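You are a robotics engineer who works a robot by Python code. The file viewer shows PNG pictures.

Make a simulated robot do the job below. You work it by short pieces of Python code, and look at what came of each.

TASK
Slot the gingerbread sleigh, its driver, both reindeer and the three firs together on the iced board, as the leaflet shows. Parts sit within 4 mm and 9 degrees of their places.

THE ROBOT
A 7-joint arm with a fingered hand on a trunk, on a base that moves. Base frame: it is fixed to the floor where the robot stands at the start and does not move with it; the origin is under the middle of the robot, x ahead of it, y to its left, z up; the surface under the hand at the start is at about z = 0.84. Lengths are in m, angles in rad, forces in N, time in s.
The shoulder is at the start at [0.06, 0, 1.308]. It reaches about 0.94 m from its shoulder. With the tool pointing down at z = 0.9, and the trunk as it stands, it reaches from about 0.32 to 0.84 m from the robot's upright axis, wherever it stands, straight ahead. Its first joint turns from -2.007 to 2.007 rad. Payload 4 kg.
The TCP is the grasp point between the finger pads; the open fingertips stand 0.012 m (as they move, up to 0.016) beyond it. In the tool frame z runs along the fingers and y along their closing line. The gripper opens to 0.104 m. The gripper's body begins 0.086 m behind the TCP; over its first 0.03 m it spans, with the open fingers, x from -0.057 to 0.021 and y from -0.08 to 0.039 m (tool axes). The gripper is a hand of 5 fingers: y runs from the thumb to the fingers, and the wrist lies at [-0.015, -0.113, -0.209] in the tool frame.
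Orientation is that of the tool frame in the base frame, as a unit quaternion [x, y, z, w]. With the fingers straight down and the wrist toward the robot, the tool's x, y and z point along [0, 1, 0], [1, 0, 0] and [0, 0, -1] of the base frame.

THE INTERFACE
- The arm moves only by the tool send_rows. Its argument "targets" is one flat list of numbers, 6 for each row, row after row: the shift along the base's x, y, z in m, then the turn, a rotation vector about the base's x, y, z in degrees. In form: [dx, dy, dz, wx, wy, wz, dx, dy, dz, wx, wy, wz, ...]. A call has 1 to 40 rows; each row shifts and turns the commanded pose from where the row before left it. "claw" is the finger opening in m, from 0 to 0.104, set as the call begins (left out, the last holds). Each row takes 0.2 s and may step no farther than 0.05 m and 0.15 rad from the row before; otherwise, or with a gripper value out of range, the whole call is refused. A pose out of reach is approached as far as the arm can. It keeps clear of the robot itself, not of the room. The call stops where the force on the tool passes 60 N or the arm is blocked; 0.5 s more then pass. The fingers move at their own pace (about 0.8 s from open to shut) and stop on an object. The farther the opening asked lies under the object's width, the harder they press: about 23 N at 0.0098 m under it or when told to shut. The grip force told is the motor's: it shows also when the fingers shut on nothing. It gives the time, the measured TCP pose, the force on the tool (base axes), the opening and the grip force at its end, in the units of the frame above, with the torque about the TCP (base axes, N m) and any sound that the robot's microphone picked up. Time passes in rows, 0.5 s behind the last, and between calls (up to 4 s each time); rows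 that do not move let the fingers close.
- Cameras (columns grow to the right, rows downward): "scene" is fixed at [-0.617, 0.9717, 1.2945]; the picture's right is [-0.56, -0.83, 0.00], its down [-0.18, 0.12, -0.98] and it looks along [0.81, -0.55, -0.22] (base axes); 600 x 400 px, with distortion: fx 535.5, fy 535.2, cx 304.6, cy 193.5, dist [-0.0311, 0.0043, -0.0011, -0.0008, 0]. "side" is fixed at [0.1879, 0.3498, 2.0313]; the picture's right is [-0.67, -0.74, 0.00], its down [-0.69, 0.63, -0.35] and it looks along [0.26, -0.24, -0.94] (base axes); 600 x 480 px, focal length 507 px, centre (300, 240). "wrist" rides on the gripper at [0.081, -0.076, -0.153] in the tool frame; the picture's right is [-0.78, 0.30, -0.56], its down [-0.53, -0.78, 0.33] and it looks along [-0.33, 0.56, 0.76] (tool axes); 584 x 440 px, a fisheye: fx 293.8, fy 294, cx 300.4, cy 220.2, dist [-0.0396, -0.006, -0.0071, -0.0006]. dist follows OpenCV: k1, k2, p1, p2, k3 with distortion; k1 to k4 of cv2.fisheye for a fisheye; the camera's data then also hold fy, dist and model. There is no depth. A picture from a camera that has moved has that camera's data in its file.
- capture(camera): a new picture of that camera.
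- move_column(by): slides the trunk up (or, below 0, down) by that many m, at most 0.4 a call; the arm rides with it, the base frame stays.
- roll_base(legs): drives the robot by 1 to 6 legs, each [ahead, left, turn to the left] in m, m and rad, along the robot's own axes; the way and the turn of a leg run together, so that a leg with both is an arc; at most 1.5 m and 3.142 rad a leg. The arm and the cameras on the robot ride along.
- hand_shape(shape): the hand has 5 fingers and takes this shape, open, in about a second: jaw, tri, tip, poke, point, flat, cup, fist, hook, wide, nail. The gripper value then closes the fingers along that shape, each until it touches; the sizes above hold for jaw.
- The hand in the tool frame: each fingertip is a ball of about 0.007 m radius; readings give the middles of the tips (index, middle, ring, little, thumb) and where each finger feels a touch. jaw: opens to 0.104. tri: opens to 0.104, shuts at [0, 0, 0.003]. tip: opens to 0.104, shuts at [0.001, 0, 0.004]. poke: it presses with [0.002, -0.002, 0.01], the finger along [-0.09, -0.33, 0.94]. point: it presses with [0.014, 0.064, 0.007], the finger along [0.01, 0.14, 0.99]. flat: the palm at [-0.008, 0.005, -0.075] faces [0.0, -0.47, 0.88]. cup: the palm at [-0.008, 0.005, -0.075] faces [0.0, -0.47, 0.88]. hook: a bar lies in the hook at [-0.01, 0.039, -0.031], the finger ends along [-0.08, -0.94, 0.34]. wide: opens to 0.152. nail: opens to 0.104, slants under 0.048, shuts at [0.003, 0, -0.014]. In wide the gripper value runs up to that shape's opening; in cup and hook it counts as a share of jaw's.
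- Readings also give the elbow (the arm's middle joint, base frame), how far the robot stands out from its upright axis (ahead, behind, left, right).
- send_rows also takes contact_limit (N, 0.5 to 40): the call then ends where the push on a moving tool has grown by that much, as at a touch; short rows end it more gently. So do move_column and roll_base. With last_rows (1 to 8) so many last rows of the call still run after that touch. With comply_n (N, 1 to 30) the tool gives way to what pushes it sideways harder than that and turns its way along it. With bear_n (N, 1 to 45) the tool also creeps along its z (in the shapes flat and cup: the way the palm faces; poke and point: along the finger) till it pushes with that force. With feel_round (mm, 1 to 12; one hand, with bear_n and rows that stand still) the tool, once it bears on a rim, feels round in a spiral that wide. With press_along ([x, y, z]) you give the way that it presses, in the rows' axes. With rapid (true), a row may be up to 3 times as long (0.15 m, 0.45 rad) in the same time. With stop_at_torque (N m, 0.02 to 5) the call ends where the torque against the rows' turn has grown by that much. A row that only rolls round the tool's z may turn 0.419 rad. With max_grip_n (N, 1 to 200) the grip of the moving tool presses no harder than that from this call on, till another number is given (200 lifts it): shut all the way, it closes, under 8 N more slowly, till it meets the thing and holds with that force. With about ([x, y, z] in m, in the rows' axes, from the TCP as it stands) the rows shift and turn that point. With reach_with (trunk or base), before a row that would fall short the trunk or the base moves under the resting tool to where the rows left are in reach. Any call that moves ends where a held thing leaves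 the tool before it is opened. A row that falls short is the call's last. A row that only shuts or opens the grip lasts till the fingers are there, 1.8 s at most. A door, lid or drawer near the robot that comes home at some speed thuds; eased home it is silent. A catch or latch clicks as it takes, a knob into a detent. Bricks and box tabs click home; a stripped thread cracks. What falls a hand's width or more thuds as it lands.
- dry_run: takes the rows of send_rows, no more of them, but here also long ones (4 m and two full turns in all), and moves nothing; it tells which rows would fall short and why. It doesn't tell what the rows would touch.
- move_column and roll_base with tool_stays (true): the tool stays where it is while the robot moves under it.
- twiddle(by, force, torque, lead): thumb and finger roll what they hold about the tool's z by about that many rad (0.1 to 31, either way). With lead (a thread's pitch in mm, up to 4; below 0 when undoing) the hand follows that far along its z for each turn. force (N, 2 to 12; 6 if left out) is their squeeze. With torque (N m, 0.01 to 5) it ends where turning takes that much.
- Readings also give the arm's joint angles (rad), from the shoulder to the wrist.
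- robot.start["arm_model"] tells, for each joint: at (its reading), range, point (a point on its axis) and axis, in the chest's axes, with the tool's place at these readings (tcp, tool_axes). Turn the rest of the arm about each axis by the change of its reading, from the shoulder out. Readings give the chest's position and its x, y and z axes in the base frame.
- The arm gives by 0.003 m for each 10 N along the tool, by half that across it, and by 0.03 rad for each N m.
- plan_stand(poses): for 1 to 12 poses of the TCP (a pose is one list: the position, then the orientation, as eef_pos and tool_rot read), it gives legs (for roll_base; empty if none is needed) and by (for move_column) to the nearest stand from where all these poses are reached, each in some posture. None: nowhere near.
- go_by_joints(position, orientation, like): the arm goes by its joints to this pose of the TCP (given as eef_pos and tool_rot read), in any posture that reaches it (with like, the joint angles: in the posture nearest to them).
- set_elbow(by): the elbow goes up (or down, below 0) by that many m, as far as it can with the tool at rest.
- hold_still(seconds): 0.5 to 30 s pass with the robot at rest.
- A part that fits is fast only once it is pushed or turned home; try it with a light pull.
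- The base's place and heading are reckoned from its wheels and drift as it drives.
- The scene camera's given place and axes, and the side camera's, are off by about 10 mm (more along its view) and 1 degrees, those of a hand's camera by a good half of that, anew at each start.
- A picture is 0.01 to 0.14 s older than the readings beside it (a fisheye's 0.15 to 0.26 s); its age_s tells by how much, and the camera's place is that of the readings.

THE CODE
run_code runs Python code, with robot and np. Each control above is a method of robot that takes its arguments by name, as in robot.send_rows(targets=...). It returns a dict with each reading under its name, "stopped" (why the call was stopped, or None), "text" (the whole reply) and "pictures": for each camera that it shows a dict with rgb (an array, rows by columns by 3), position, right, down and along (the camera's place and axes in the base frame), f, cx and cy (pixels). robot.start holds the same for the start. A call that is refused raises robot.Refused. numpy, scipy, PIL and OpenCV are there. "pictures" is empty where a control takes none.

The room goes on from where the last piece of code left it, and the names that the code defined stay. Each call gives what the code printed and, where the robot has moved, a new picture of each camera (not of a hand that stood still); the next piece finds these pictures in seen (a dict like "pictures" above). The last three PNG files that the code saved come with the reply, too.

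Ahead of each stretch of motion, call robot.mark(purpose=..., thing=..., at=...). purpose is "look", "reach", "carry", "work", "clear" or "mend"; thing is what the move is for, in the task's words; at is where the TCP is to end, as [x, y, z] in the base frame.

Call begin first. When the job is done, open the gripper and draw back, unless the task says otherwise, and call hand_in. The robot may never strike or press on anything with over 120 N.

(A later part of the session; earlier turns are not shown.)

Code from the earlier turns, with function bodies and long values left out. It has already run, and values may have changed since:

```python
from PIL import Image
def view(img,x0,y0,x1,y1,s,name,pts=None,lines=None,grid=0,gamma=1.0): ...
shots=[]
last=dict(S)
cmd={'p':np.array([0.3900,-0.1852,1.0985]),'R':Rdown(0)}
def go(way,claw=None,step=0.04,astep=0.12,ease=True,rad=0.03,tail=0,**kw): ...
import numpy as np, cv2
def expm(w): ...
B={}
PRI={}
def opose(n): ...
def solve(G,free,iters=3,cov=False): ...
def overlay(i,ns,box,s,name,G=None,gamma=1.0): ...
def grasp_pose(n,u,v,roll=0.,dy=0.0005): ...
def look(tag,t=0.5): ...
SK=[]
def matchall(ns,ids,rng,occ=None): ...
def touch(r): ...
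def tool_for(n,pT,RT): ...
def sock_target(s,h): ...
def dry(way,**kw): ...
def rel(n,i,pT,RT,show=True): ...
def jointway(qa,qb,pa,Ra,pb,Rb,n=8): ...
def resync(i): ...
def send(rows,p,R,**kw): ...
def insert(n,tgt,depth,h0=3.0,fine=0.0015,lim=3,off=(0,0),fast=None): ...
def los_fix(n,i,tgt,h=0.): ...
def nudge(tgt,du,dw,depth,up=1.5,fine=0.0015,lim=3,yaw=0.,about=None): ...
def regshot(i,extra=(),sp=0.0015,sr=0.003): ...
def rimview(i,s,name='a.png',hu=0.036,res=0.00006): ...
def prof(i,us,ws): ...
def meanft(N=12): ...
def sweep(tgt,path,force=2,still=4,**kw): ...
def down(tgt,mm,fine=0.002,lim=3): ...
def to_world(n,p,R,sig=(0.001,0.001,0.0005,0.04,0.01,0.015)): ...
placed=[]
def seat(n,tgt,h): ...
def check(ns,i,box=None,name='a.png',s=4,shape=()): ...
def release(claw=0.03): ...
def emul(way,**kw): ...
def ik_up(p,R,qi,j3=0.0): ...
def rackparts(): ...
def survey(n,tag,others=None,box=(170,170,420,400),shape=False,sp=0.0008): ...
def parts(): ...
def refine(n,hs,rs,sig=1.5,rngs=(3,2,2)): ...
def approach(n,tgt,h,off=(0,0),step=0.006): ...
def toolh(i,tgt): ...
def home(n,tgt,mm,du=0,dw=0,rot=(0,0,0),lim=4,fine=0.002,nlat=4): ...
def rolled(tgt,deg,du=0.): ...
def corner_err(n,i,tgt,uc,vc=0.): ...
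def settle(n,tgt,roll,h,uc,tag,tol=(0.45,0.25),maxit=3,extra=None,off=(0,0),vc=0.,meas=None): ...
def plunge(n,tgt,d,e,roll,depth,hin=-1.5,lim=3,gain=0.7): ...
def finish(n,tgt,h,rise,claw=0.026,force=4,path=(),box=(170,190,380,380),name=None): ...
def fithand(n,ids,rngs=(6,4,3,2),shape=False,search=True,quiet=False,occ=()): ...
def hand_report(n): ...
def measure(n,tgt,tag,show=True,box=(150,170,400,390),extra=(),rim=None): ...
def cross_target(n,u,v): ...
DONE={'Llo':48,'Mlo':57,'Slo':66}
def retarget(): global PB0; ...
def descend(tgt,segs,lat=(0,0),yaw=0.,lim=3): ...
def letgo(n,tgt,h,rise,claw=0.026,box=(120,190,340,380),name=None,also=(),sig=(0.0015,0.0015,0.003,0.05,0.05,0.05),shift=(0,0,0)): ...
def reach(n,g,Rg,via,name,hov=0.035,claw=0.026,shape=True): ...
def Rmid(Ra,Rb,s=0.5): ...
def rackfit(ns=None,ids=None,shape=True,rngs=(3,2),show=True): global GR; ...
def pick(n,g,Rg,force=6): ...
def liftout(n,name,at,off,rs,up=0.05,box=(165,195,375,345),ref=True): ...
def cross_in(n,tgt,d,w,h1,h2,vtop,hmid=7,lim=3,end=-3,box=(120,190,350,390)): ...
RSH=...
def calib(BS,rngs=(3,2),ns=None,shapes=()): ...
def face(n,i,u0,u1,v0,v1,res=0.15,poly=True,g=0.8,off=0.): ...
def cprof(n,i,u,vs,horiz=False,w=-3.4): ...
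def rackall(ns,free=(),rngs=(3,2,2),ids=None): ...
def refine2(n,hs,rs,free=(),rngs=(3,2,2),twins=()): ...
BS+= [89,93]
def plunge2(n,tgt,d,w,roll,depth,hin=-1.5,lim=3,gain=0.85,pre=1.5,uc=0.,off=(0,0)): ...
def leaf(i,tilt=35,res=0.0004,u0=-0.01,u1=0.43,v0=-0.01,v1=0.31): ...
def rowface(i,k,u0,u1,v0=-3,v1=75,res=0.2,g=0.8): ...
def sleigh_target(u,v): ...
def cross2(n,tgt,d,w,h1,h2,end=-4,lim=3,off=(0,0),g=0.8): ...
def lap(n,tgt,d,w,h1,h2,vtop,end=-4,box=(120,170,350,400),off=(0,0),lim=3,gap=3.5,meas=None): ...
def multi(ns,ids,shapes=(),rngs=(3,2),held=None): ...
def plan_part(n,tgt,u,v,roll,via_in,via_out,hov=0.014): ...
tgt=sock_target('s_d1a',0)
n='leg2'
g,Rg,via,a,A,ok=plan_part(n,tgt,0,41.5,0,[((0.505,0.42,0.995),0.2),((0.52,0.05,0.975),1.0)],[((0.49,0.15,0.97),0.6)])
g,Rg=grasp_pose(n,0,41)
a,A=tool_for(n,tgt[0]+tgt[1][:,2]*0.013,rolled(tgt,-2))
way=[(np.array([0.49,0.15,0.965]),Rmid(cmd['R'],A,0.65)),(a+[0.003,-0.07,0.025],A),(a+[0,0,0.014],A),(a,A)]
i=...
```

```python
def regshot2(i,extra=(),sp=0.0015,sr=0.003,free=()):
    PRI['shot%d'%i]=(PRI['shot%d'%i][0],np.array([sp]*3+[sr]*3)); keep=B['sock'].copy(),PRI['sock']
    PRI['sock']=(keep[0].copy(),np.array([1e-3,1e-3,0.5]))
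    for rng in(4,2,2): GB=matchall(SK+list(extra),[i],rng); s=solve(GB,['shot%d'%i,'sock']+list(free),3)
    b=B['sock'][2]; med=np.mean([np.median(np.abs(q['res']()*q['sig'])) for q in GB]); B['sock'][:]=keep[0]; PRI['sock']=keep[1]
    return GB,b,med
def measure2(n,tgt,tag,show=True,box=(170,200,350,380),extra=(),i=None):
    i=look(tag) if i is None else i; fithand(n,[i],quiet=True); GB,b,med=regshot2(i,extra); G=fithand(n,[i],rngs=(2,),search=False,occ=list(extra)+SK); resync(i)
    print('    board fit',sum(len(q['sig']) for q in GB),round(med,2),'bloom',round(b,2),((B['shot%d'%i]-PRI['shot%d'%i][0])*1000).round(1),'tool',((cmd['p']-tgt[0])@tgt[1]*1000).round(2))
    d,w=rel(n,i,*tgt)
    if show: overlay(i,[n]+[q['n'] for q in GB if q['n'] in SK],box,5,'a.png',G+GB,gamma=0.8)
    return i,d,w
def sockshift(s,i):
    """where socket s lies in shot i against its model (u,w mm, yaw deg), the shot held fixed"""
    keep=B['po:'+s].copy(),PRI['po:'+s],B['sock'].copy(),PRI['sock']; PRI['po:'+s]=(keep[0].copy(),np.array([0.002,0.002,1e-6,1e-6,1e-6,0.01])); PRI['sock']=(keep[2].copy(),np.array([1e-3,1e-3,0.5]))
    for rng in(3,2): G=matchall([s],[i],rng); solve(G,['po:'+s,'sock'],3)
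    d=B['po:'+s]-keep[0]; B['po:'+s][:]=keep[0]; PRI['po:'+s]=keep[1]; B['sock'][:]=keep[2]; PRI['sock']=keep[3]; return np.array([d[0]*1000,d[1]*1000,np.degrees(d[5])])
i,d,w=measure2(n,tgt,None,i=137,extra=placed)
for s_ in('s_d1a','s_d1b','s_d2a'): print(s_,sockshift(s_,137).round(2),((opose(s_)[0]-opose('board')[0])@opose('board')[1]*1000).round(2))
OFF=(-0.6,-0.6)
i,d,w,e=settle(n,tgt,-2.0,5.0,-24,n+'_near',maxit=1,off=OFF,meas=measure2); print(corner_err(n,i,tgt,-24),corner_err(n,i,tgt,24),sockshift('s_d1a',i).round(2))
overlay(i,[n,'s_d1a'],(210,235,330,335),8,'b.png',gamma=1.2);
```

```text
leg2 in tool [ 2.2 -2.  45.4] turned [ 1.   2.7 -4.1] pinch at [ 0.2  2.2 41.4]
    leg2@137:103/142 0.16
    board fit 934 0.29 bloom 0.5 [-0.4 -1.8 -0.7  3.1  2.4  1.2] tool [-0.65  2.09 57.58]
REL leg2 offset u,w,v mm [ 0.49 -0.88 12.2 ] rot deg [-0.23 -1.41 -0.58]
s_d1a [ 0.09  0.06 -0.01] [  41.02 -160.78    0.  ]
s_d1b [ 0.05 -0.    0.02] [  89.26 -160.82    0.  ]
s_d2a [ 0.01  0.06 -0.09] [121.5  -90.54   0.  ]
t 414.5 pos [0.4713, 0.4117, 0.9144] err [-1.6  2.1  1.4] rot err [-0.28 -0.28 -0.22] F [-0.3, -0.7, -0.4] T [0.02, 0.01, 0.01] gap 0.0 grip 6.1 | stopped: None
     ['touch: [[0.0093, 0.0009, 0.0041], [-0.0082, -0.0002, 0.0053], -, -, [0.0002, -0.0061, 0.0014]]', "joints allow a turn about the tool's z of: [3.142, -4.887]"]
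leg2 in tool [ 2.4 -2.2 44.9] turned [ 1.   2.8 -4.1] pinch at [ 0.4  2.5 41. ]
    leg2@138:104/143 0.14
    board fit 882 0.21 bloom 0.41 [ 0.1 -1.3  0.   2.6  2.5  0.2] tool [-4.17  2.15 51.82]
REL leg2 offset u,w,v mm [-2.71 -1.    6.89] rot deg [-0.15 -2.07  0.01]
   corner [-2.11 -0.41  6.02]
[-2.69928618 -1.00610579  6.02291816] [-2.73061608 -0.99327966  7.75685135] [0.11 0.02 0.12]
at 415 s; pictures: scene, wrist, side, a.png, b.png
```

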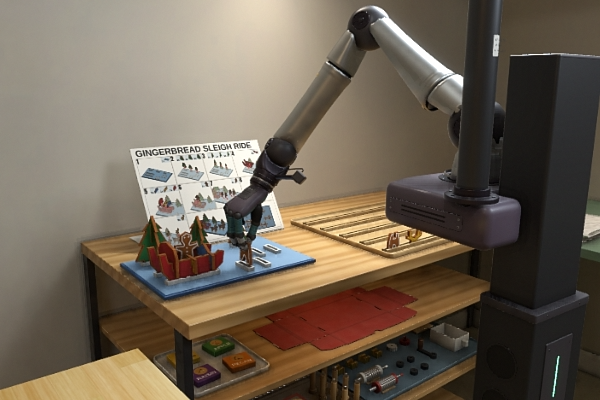

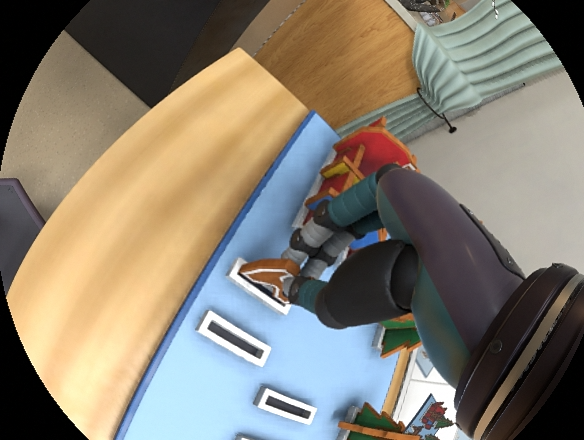

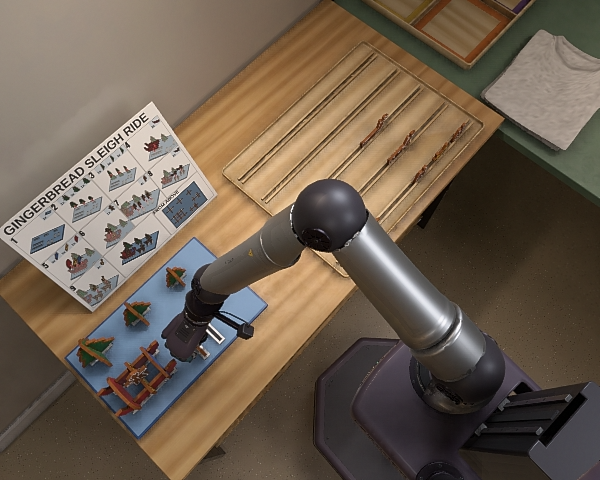

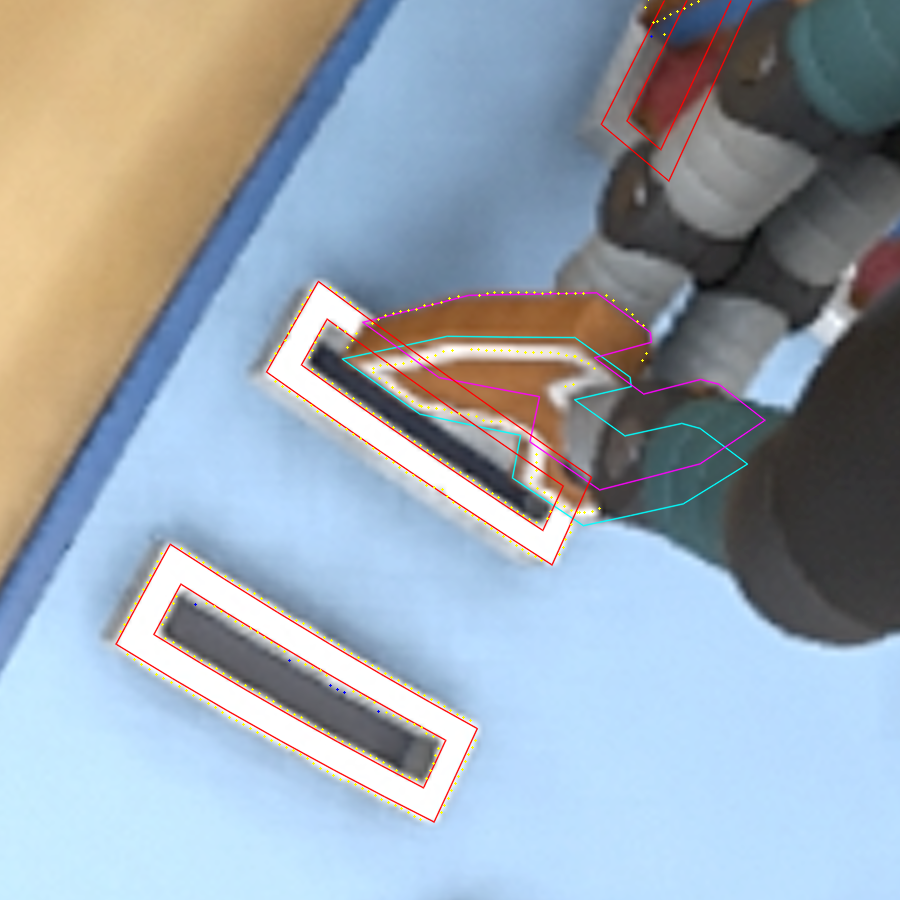

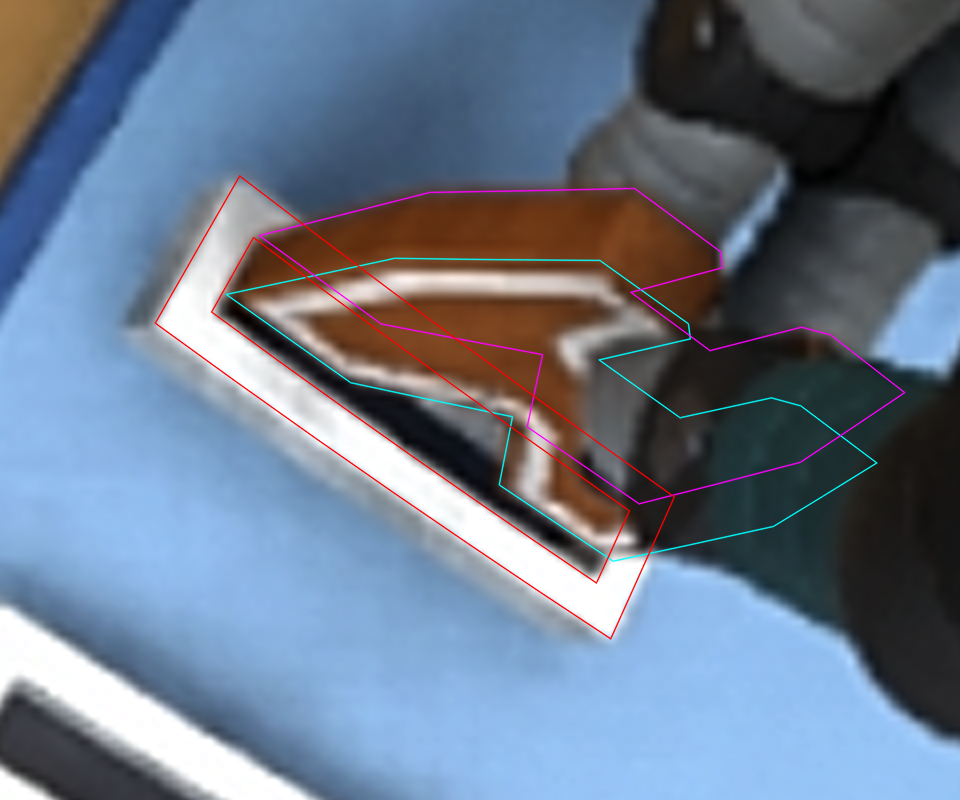

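```python
def trim(n,tgt,d,w,roll,h,off,tag,uc=-24,gain=0.8,meas=None):
    RT=tgt[1]; c=cmd['p']+cmd['R']@opose(n)[0]
    wv=RT@np.radians([0,0.8*(roll-w[1]) if abs(roll-w[1])>0.8 else 0,-0.9*w[2] if abs(w[2])>0.6 else 0]); dR=expm(wv)
    sh=-gain*RT@np.array([d[0]-off[0],d[1]-off[1],0])/1000-RT[:,2]*max(d[2]-h,0)/1000+(dR-np.eye(3))@(cmd['p']-c)
    k=2 if np.linalg.norm(sh)<0.006 else 3
    send([list(sh/k)+list(np.degrees(wv)/k)]*k,cmd['p']+sh,dR@cmd['R'])
    i,d,w=(meas or measure2)(n,tgt,tag,extra=placed,show=False); e=corner_err(n,i,tgt,uc*0.6)-[off[0],off[1],0]; e[0]=d[0]-off[0]; print('   lead foot',e.round(2)); return i,d,w,e
i,d,w,e=trim(n,tgt,d,w,-2,4.8,OFF,n+'_near')
if abs(e[0])<0.9 and abs(e[1])<0.7 and abs(w[2])<1.3:
    r,hh=plunge(n,tgt,d,e,w[1],11,hin=-0.5)
    if hh>-5: i,d,w=measure2(n,tgt,n+'_in',extra=placed); rimview(i,'s_d1a',name='b.png')
```

```text
t 415.8 pos [0.4731, 0.4112, 0.9141] err [0.5 1.3 1.8] rot err [-0.14 -0.14 -0.14] F [0.0, 0.0, -0.4] T [-0.01, 0.02, 0.01] gap 0.0 grip 5.4 | stopped: None
     ['touch: [[0.0086, 0.0014, 0.0039], [-0.0076, 0.0001, 0.0045], -, -, [0.0008, -0.0062, 0.0026]]', "joints allow a turn about the tool's z of: [3.142, -4.887]"]
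leg2 in tool [ 2.7 -2.4 44.6] turned [ 1.   3.  -3.9] pinch at [ 0.5  2.6 40.7]
    leg2@139:103/143 0.18
    board fit 887 0.28 bloom 0.46 [ 0.1 -0.5 -0.9  2.4  1.8 -0.5] tool [-2.9   2.83 50.16]
REL leg2 offset u,w,v mm [-1.7  -0.46  5.51] rot deg [-0.21 -1.88  0.18]
   lead foot [-1.1   0.09  5.04]
at 416 s; pictures: scene, wrist, side
```

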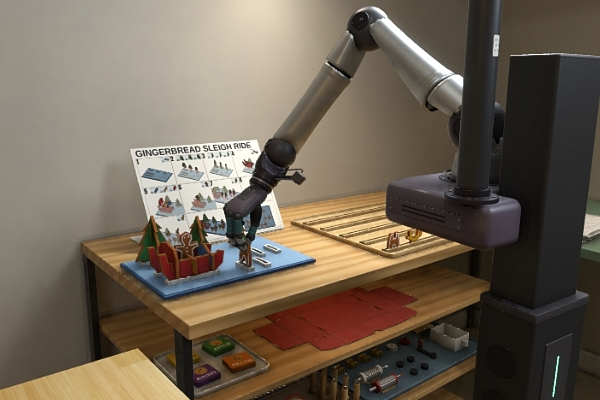

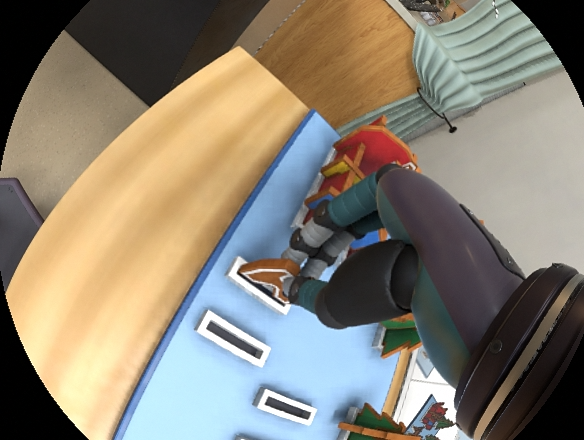

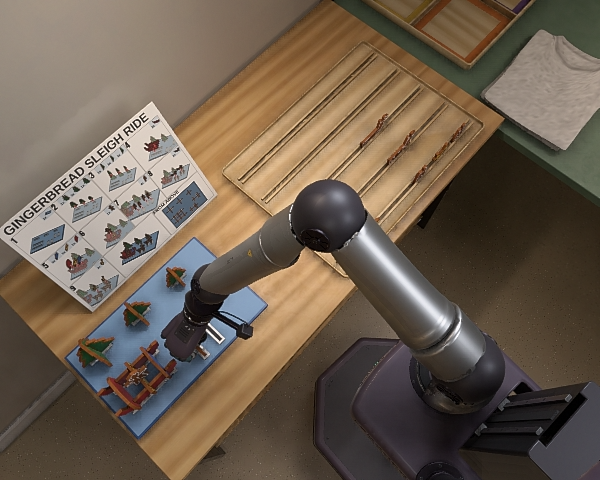

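```python
r,hh=plunge(n,tgt,d,e,w[1],11,hin=-0.5,gain=1.0)
if hh>-5: i,d,w=measure2(n,tgt,n+'_in',extra=placed); rimview(i,'s_d1a',name='b.png')
```

```text
t 419.4 pos [0.4767, 0.4118, 0.8985] err [0. 0. 0.] rot err [-0.23 -0.31  0.3 ] F [0.1, 0.7, 0.8] T [0.01, 0.01, -0.01] gap 0.0 grip 6.0 | stopped: stopped in row 12: the force on the tool changed by as much as was asked; the commanded pose now lies on the row's line, as far along as the tool got
     ['touch: [[0.0085, 0.0006, 0.004], [-0.0084, -0.0006, 0.0047], -, -, [0.0008, -0.0057, 0.0012]]', "joints allow a turn about the tool's z of: [3.142, -4.887]", "stopped in row 12: the force on the tool changed by as much as was asked; the commanded pose now lies on the row's line, as far along as the tool got"]
   now at about h -10.5
at 419 s; pictures: scene, wrist, side
```

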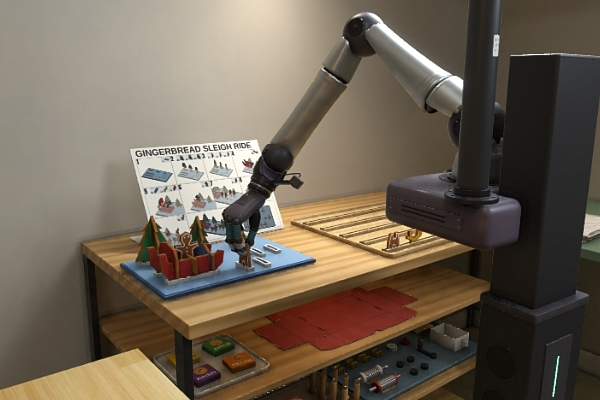

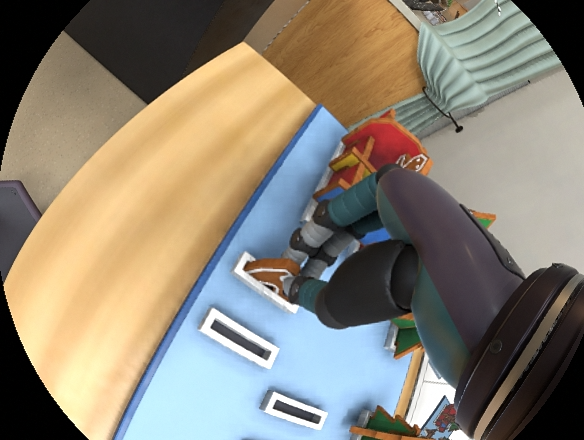

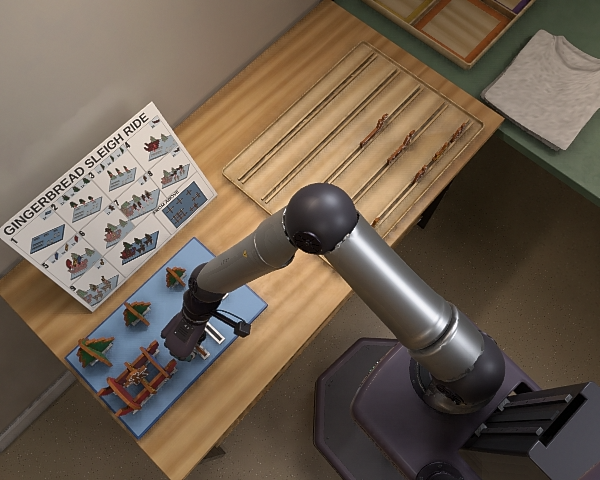

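```python
i=finish(n,tgt,-8.2,0.04,force=3,box=(170,200,350,380),name='reindeer legs (1 of 4)'); DONE[n]=i; BS.append(i)
```

```text
t 420.7 pos [0.4757, 0.4114, 0.8988] err [0. 0. 0.] rot err [-0.23 -0.31  0.3 ] F [-0.4, 0.2, 4.6] T [0.01, 0.01, 0.04] gap 0.0 grip 6.0 | stopped: None
     ['mean force: [-0.06, 0.15, 1.81]', 'touch: [[0.0094, 0.0004, 0.0041], [-0.0084, 0.0001, 0.0053], -, -, [0.0002, -0.0054, 0.0025]]', "joints allow a turn about the tool's z of: [3.142, -4.887]"]
   sank -0.3
t 421.9 pos [0.4762, 0.4119, 0.8972] err [ 0.5  0.5 -1.6] rot err [-0.23 -0.31  0.3 ] F [-0.7, -0.2, 0.7] T [0.01, 0.03, -0.03] gap 0.0265 grip 0.0 | stopped: None
     ['mean force: [0.16, -0.07, 0.93]', "joints allow a turn about the tool's z of: [3.142, -4.887]"]
t 423.1 pos [0.4749, 0.4105, 0.9382] err [-0.8 -0.9 -0.6] rot err [-0.23 -0.31  0.3 ] F [-0.3, 0.4, -0.6] T [0.01, 0.0, -0.02] gap 0.0265 grip 0.1 | stopped: None
     ["joints allow a turn about the tool's z of: [4.363, -4.887]"]
PLACED leg2 offset [0.65 0.44 0.03] rot [ 0.3   0.34 -0.15]
     leg2@140:84/97 0.12
at 424 s; pictures: scene, wrist, side, a.png
```

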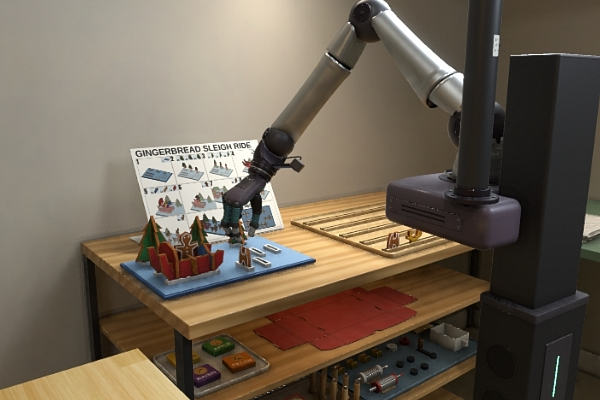

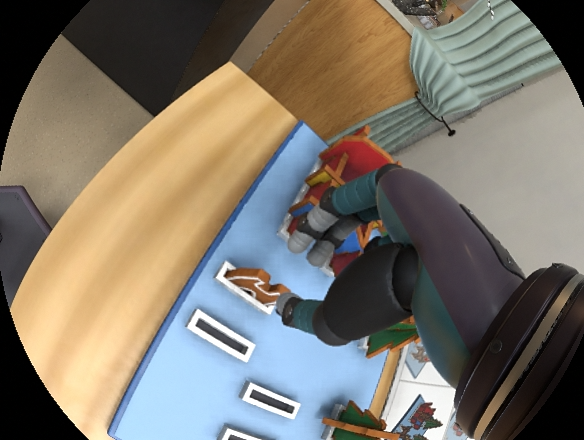

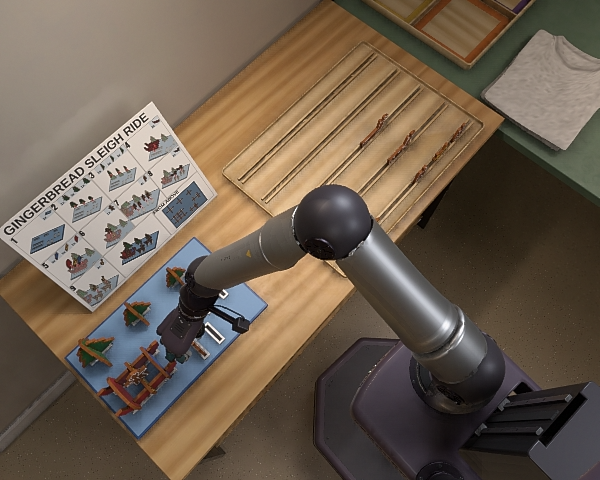

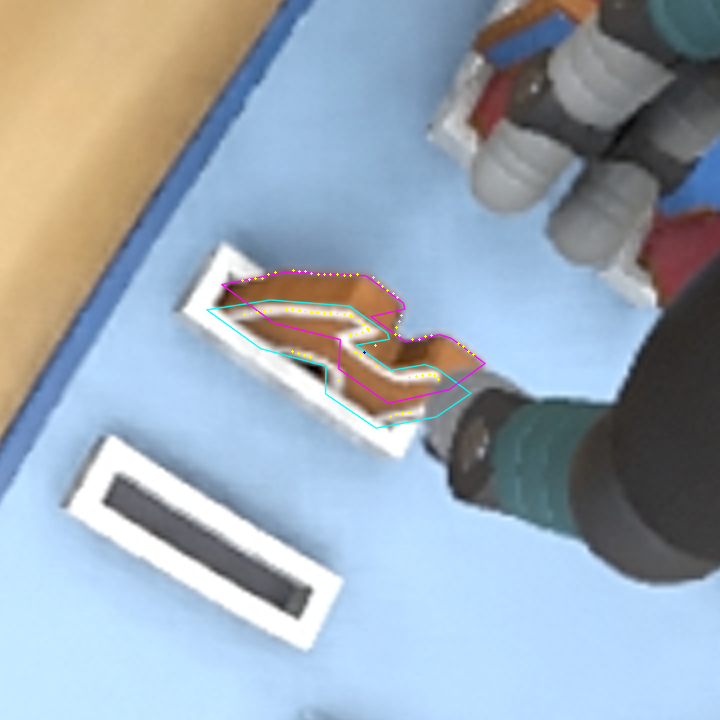

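```python
n='leg1'; tgt=sock_target('s_d1b',0)
g,Rg,via,a,A,ok=plan_part(n,tgt,0,41,0,[((0.468,0.35,0.952),0.08),((0.43,0.10,0.96),0.85)],[((0.45,0.18,0.965),0.65)])
if ok: i=reach(n,g,Rg,via,'reindeer legs (2 of 4)',shape=False); print(i)
```

```text
emul end [ 1.49  1.28  0.96  2.33 -2.59  0.58  1.33] lo [-0.2  0.8  0.3  1.7 -2.6 -0.5  0.9] hi [ 1.5  1.3  1.1  2.4 -2.   0.6  1.3]
dry: every row is in reach
emul end [ 0.04  1.03  0.52  1.69 -2.65 -0.44  1.26] lo [-0.2  0.7  0.3  1.7 -2.6 -0.6  0.9] hi [ 1.5  1.2  1.2  2.4 -2.   0.6  1.4]
dry: every row is in reach
emul end [ 1.49  1.28  0.96  2.33 -2.59  0.58  1.33] lo [-0.2  0.8  0.3  1.7 -2.6 -0.5  0.9] hi [ 1.5  1.3  1.1  2.4 -2.   0.6  1.3]
dry: every row is in reach
t 427.5 pos [0.4112, -0.0089, 0.9242] err [-1.  -0.9 -1.5] rot err [-0.23 -0.25 -0.21] F [-0.3, -0.7, -0.1] T [0.02, -0.01, 0.0] gap 0.0265 grip 0.1 | stopped: None
     ["joints allow a turn about the tool's z of: [1.92, -5.585]"]
[1.517, 1.199, 1.058, 2.368, -2.456, 0.571, 1.285]
leg1@141:97/111 0.14 leg3@141:13/25 0.22 ant1@141:5/65 0.43 [ 0.3  0.2  0.7 -0.4 -0.2 -1. ]
leg1 [ 0.4117 -0.008   0.8456] [-0.1  -0.   -0.14]
[[-0.0, 16.0], [9.1, -0.0], [23.9, -0.0], [21.5, 29.0], [14.8, 50.5], [6.0, 50.8], [4.3, 49.0], [4.5, 36.3]]
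141
at 428 s; pictures: scene, wrist, side, a.png
```

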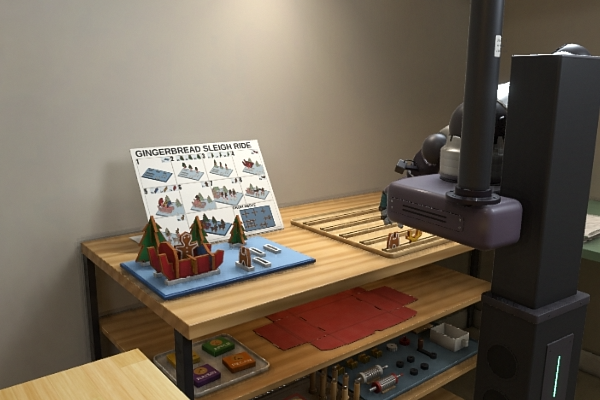

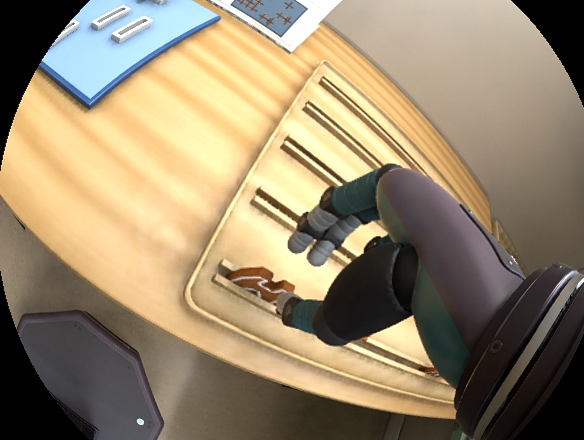

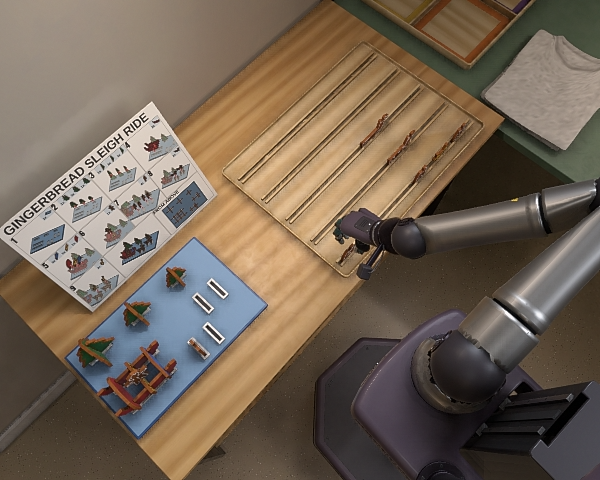

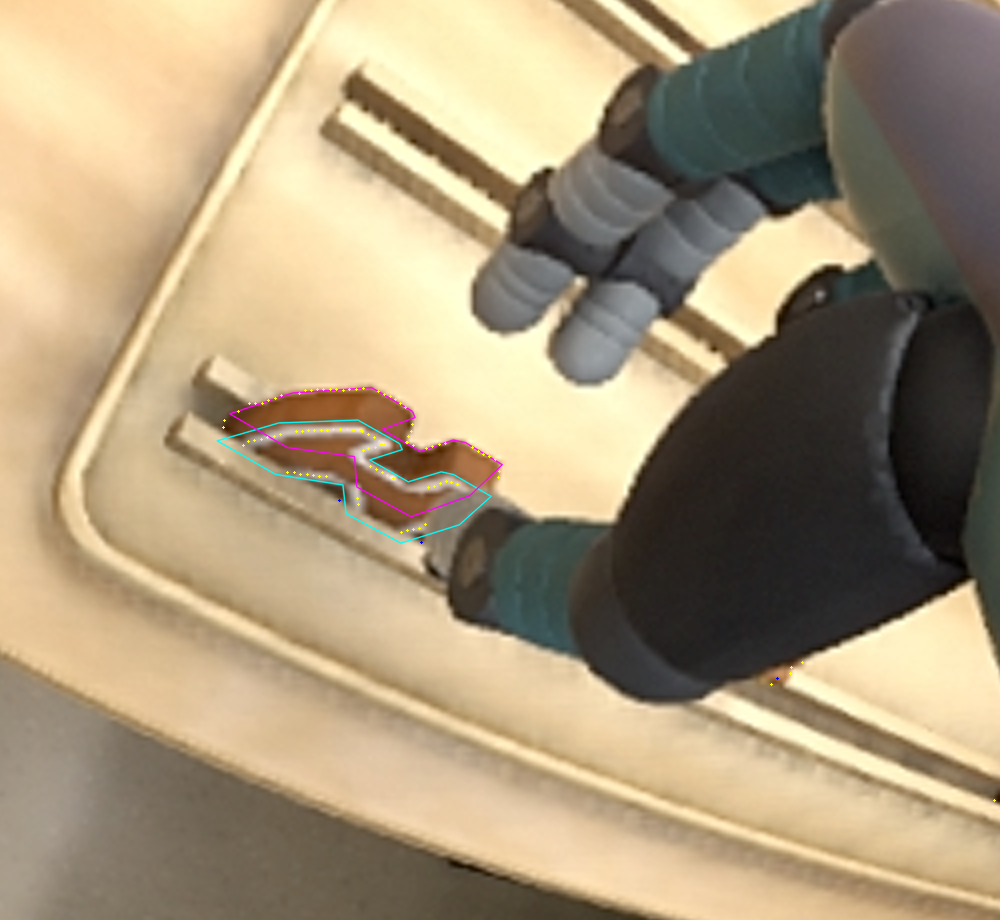

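```python
def leg_fetch(n,name,tgt,roll,via_out,off=(0.004,0.04,0.06),up=0.035):
    g,Rg=grasp_pose(n,0,41,roll=roll)
    i=pick(n,g,Rg); print(i,touch(last))
    if not i or '-' in touch(last)[0].split(',')[-3][:3].strip()[:1] and False: return None
    i=liftout(n,name,tgt[0]+[0,0,0.037],off,None,up=up,box=(205,235,335,335),ref=False)
    c=(np.array([0,-0.0005,0.004])-opose(n)[0])@opose(n)[1]*1000
    if abs(c[0])>3 or abs(c[2]-41)>4: print('odd hold'); return None
    a,A=tool_for(n,tgt[0]+tgt[1]@np.array([-0.0005,-0.0005,0.012]),rolled(tgt,-2))
    way=[(np.array(p_),Rmid(cmd['R'],A,s_)) for p_,s_ in via_out]+[(a+[0.0,-0.06,0.028],A),(a+[0,0,0.018],A),(a,A)]
    emul(way,rad=0.04)
    if not dry(way,rad=0.04): return None
    r=go(way,rad=0.04); print(r['joint angles'])
    if r['stopped']: return None
    return measure2(n,tgt,n+'_hover',extra=placed)
res=leg_fetch(n,'reindeer legs (2 of 4)',tgt,0,[((0.455,0.18,0.96),0.7)])
if res: i,d,w=res
```

```text
t 430.0 pos [0.4153, -0.0057, 0.8903] err [ 3.1  2.2 -0.3] rot err [-0.15 -0.17 -0.21] F [0.1, 0.2, -0.5] T [-0.02, 0.01, 0.01] gap 0.0265 grip 0.0 | stopped: None
     ["joints allow a turn about the tool's z of: [1.92, -5.411]"]
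t 431.7 pos [0.4152, -0.0057, 0.8906] err [ 3.   2.2 -0. ] rot err [-0.15 -0.17 -0.21] F [-0.1, -0.7, 1.9] T [0.02, 0.03, -0.04] gap 0.0028 grip 6.5 | stopped: None
     ['mean force: [-0.01, 0.08, 0.42]', 'touch: [[0.0089, 0.0015, 0.0038], [-0.0091, 0.0012, 0.0025], -, -, [0.0002, -0.0058, 0.0065]]', "joints allow a turn about the tool's z of: [1.92, -5.411]"]
leg1 in tool [-1.6 -2.5 44.9] turned [0. 0. 0.] pinch at [-1.6  1.9 40.9]
142 ['touch: [[0.0096, -0.0001, 0.0038], [-0.0088, 0.0004, 0.0027], -, -, [0.0, -0.0072, 0.0056]]']
t 433.8 pos [0.4201, 0.0339, 0.9503] err [ 2.2 -0.  -0.3] rot err [-0.05 -0.04  0.09] F [-0.2, 0.9, -0.2] T [0.01, -0.03, -0.02] gap 0.0026 grip 5.6 | stopped: None
     ['touch: [[0.0076, -0.0011, 0.0042], [-0.0093, -0.0002, 0.0027], -, -, [-0.0013, -0.0059, 0.0018]]', "joints allow a turn about the tool's z of: [1.92, -5.585]"]
leg1 in tool [-1.9 -2.7 43.2] turned [ 4.2 -0.9  1.2] pinch at [-1.2  5.  38.9]
    leg1@143:73/124 0.17
['touch: [[0.008, -0.0011, 0.0045], [-0.0092, -0.0007, 0.0032], -, -, [-0.0012, -0.0069, 0.0015]]']
emul end [-0.09  0.92  0.41  1.73 -2.56 -0.43  1.29] lo [-0.1  0.7  0.4  1.7 -2.6 -0.5  1. ] hi [ 1.4  1.2  1.2  2.4 -2.1  0.7  1.4]
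dry: every row is in reach
t 438.7 pos [0.4765, 0.3652, 0.9187] err [0.4 0.6 1.3] rot err [-0.09 -0.04 -0.17] F [0.3, 0.8, 0.0] T [0.02, 0.05, -0.03] gap 0.0027 grip 5.9 | stopped: None
     ['touch: [[0.0085, -0.001, 0.0035], [-0.0091, -0.0002, 0.0031], -, -, [-0.001, -0.0071, 0.0021]]', "joints allow a turn about the tool's z of: [3.142, -4.887]"]
[-0.143, 0.906, 0.337, 1.728, -2.442, -0.452, 1.21]
leg1 in tool [-2.1 -1.  44.3] turned [ 5.1 -1.8  5.1] pinch at [-0.6  4.1 40.1]
    leg1@144:72/117 0.16
    board fit 1216 0.2 bloom 0.53 [ 0.6 -0.9  1.   1.2  5.8  0.4] tool [-3.62  4.15 56.05]
REL leg1 offset u,w,v mm [-0.93  0.01 11.99] rot deg [ 0.97 -2.51  3.91]
at 439 s; pictures: scene, wrist, side, a.png
```

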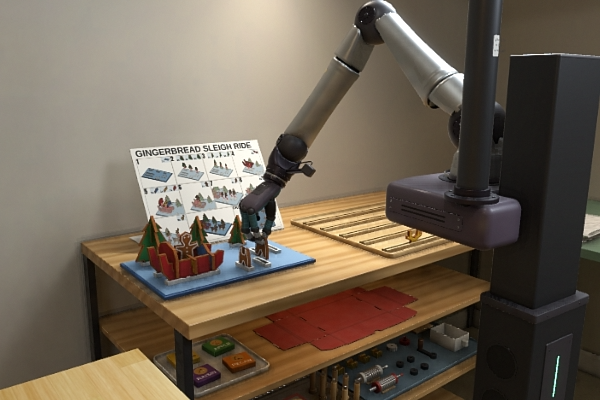

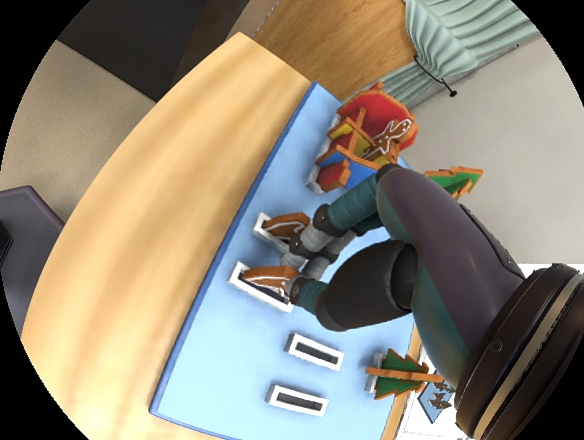

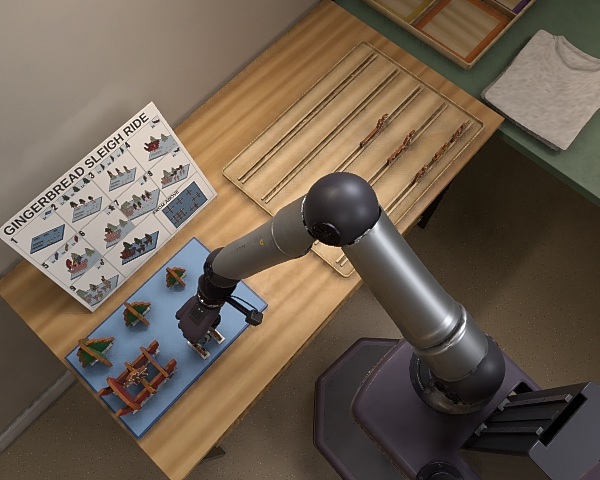

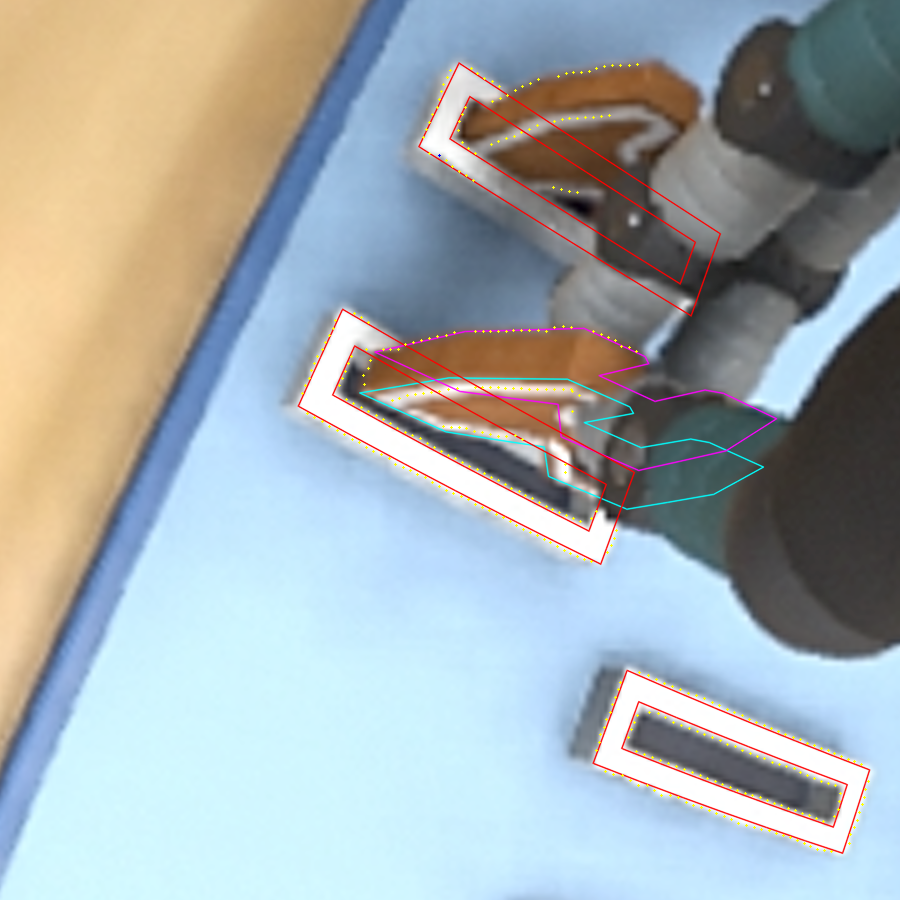

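```python
i,d,w,e=trim(n,tgt,d,w,-2,5.5,OFF,n+'_near')
a=overlay(i,[n,'s_d1b'],(215,245,325,325),10,None,None,gamma=1.1); b=view(shots[i]['rgb'],215,245,325,325,10,None,gamma=1.1); Image.fromarray(np.vstack([a,b])).save('b.png'); print(touch(last))
```

```text
t 440.4 pos [0.4766, 0.364, 0.9091] err [ 0.4  0.9 -3.1] rot err [-0.14 -0.1   0.17] F [0.1, 0.9, 0.1] T [0.0, -0.02, 0.02] gap 0.0027 grip 6.7 | stopped: None
     ['touch: [[0.0082, -0.0016, 0.0044], [-0.0085, -0.0001, 0.0033], -, -, [-0.0009, -0.0067, 0.0021]]', "joints allow a turn about the tool's z of: [3.142, -5.061]"]
leg1 in tool [-1.4 -1.1 44.4] turned [ 4.8 -1.2  6.1] pinch at [-0.4  4.  40.2]
    leg1@145:73/116 0.16
    board fit 1324 0.22 bloom 0.47 [-0.7 -1.2  0.2  1.9  2.3  0.2] tool [-3.36  4.07 48.74]
REL leg1 offset u,w,v mm [-1.74 -0.36  4.56] rot deg [ 0.49 -1.65  1.43]
   lead foot [-1.14 -0.12  4.14]
['touch: [[0.0077, -0.0014, 0.0047], [-0.0084, -0.0001, 0.0035], -, -, [0.0002, -0.0075, 0.0016]]']
at 441 s; pictures: scene, wrist, side, b.png
```

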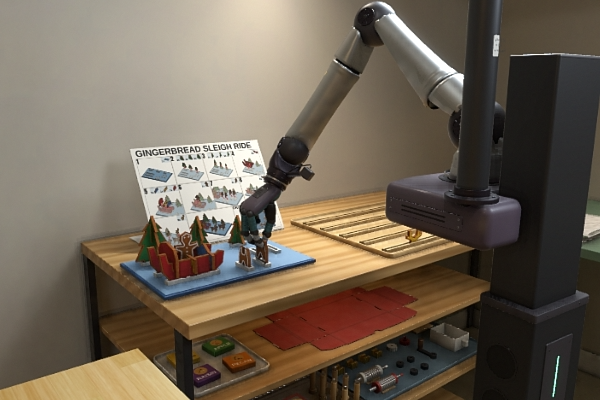

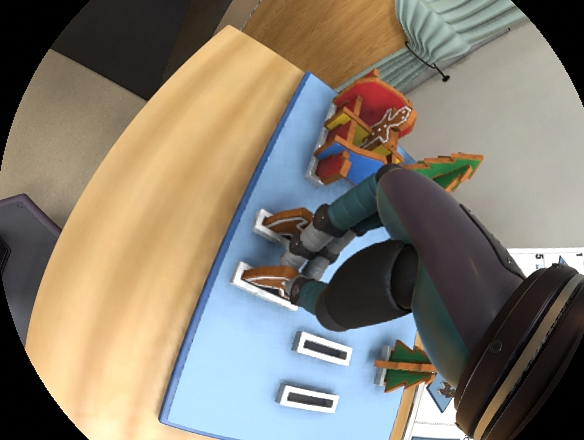

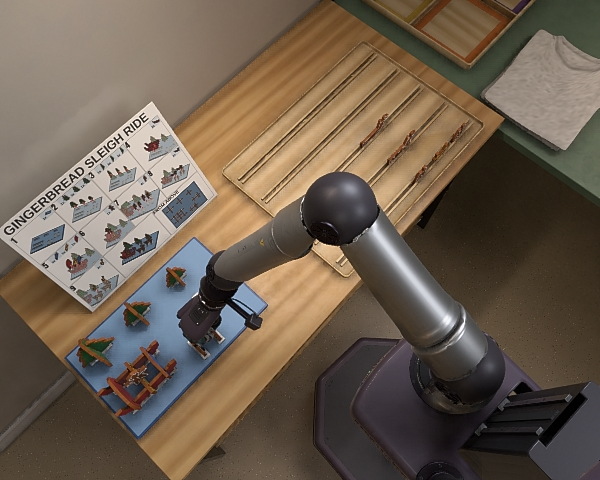

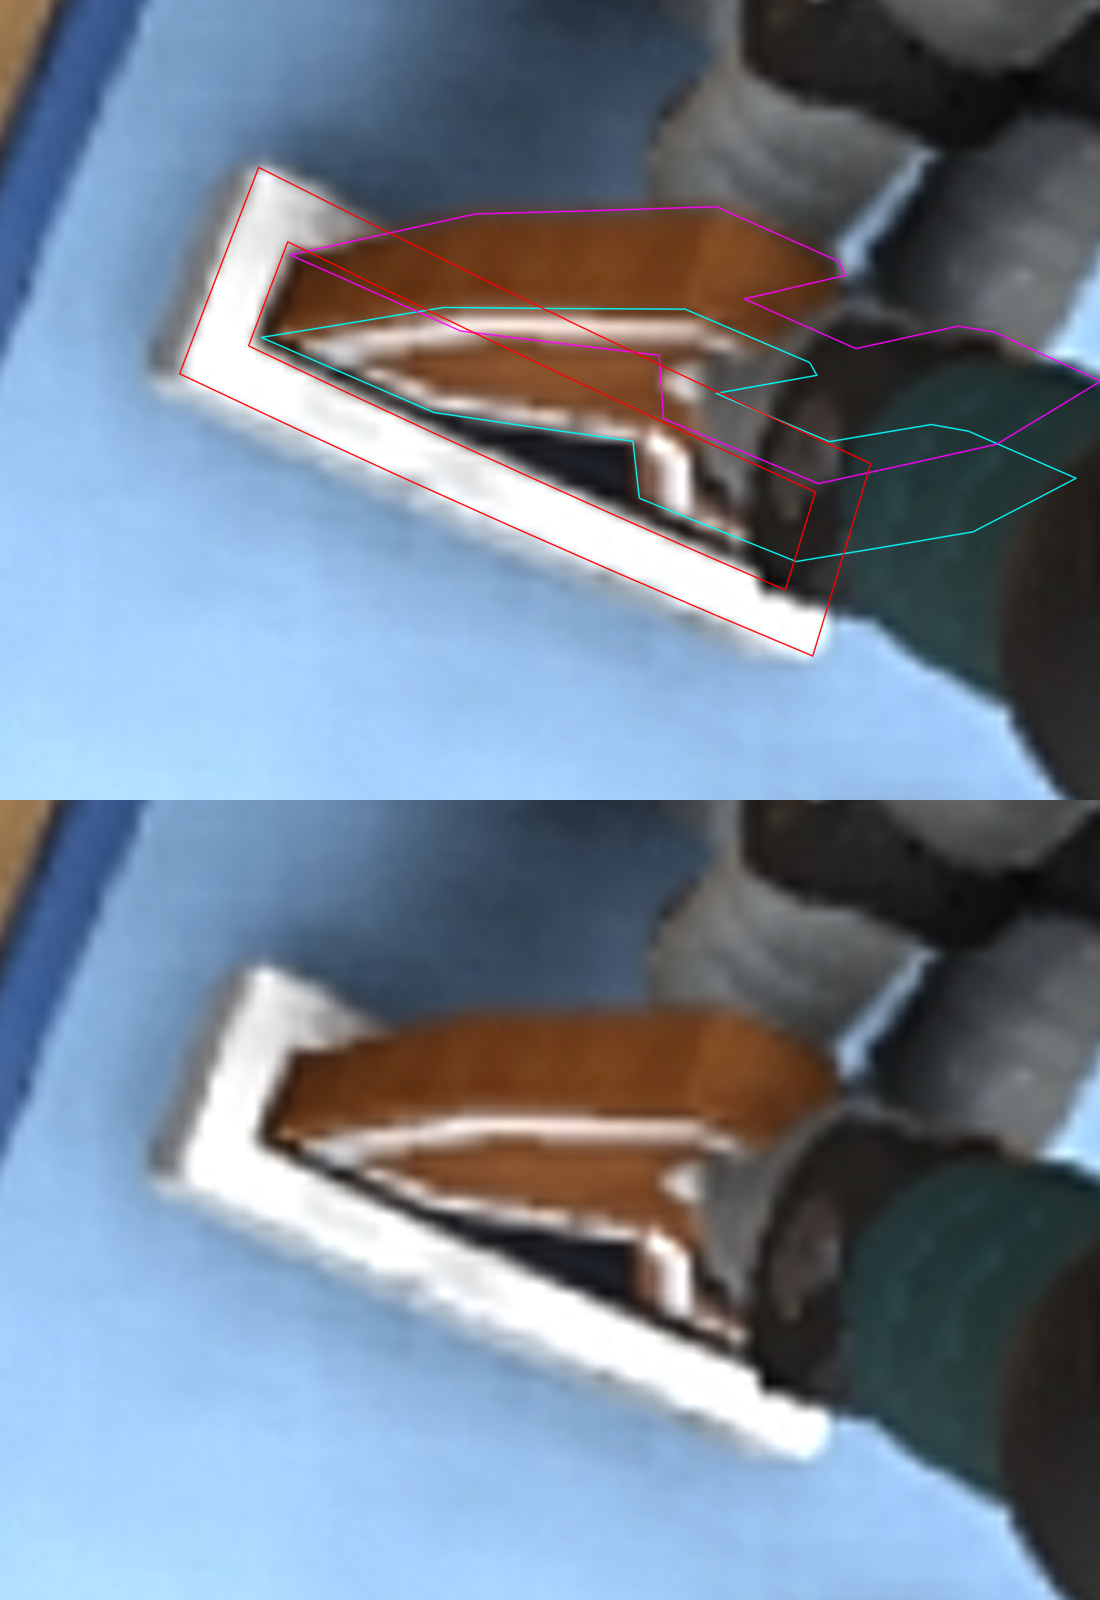

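```python
r,hh=plunge2(n,tgt,d,w,w[1],11,hin=-0.5,pre=0.4,gain=0.85,off=(-0.6,-0.45))
if hh>-5: i,d,w=measure2(n,tgt,n+'_in',extra=placed); rimview(i,'s_d1b',name='b.png')
```

```text
t 443.9 pos [0.479, 0.3649, 0.8996] err [0. 0. 0.] rot err [-0.25 -0.46  0.11] F [-0.3, 0.0, 0.1] T [-0.02, 0.02, -0.01] gap 0.0027 grip 5.2 | stopped: stopped in row 12: the force on the tool changed by as much as was asked; the commanded pose now lies on the row's line, as far along as the tool got
     ['touch: [[0.0084, -0.0011, 0.0044], [-0.0092, 0.0001, 0.0031], -, -, [-0.0006, -0.007, 0.0016]]', "joints allow a turn about the tool's z of: [3.142, -5.061]", "stopped in row 12: the force on the tool changed by as much as was asked; the commanded pose now lies on the row's line, as far along as the tool got"]
   now at about h -6.6
at 444 s; pictures: scene, wrist, side
```

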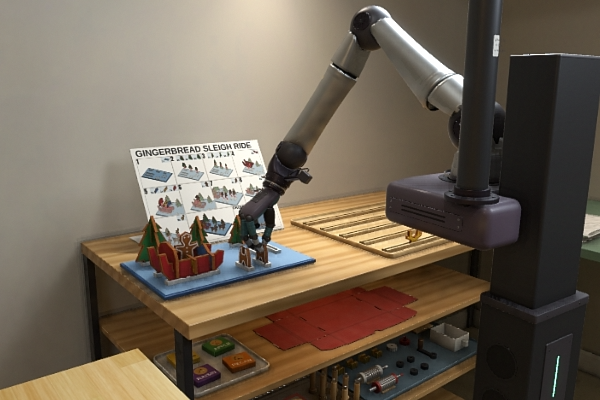

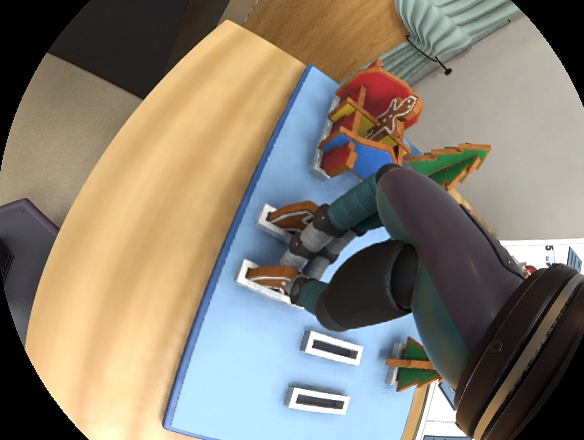

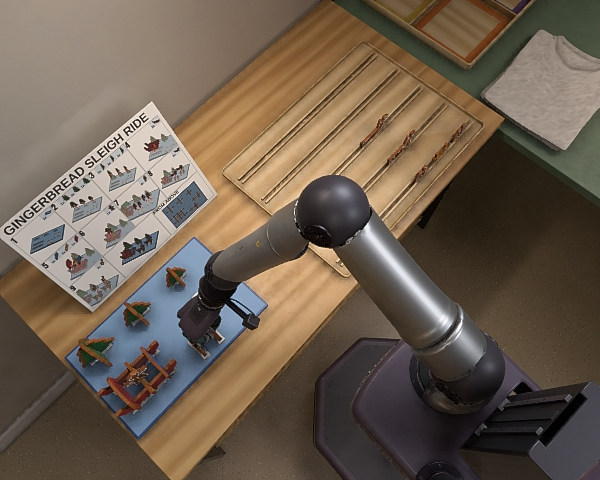

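```python
i=finish(n,tgt,-8.2,0.04,claw=0.024,force=3.5,box=(190,190,370,370),name='reindeer legs (2 of 4)'); DONE[n]=i; BS.append(i); check(['leg1','leg2'],i);
```

```text
t 444.6 pos [0.479, 0.3644, 0.8993] err [0. 0. 0.] rot err [-0.13 -0.46  0.11] F [0.8, 0.3, 4.1] T [0.02, 0.03, 0.02] gap 0.0027 grip 5.9 | stopped: None
     ['mean force: [-0.32, 0.38, 1.82]', 'touch: [[0.0078, -0.0015, 0.0034], [-0.009, -0.0004, 0.0034], -, -, [-0.0012, -0.0074, 0.0016]]', "joints allow a turn about the tool's z of: [3.142, -5.061]"]
   sank 0.3
t 445.8 pos [0.4781, 0.3636, 0.8979] err [-0.9 -0.8 -1.4] rot err [-0.25 -0.46  0.11] F [-0.3, 0.5, 0.1] T [0.04, 0.02, -0.03] gap 0.0244 grip 0.0 | stopped: None
     ['mean force: [-0.1, 0.1, 1.59]', "joints allow a turn about the tool's z of: [3.142, -5.061]"]
t 447.0 pos [0.4807, 0.3619, 0.9379] err [ 1.7 -2.5 -1.4] rot err [-0.25 -0.46  0.11] F [0.3, -0.4, -0.5] T [-0.03, 0.01, 0.03] gap 0.0247 grip 0.0 | stopped: None
     ["joints allow a turn about the tool's z of: [4.363, -5.061]"]
PLACED leg1 offset [-0.1   0.33  0.01] rot [ 0.19 -0.08 -0.33]
     leg1@146:72/82 0.14
PLACED leg1 offset [-0.11  0.35  0.01] rot [ 0.18 -0.08 -0.33]
PLACED leg2 offset [0.57 0.15 0.06] rot [-0.07  0.27 -0.28]
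     leg1@146:72/82 0.13 leg2@146:57/66 0.14
at 448 s; pictures: scene, wrist, side, a.png
```

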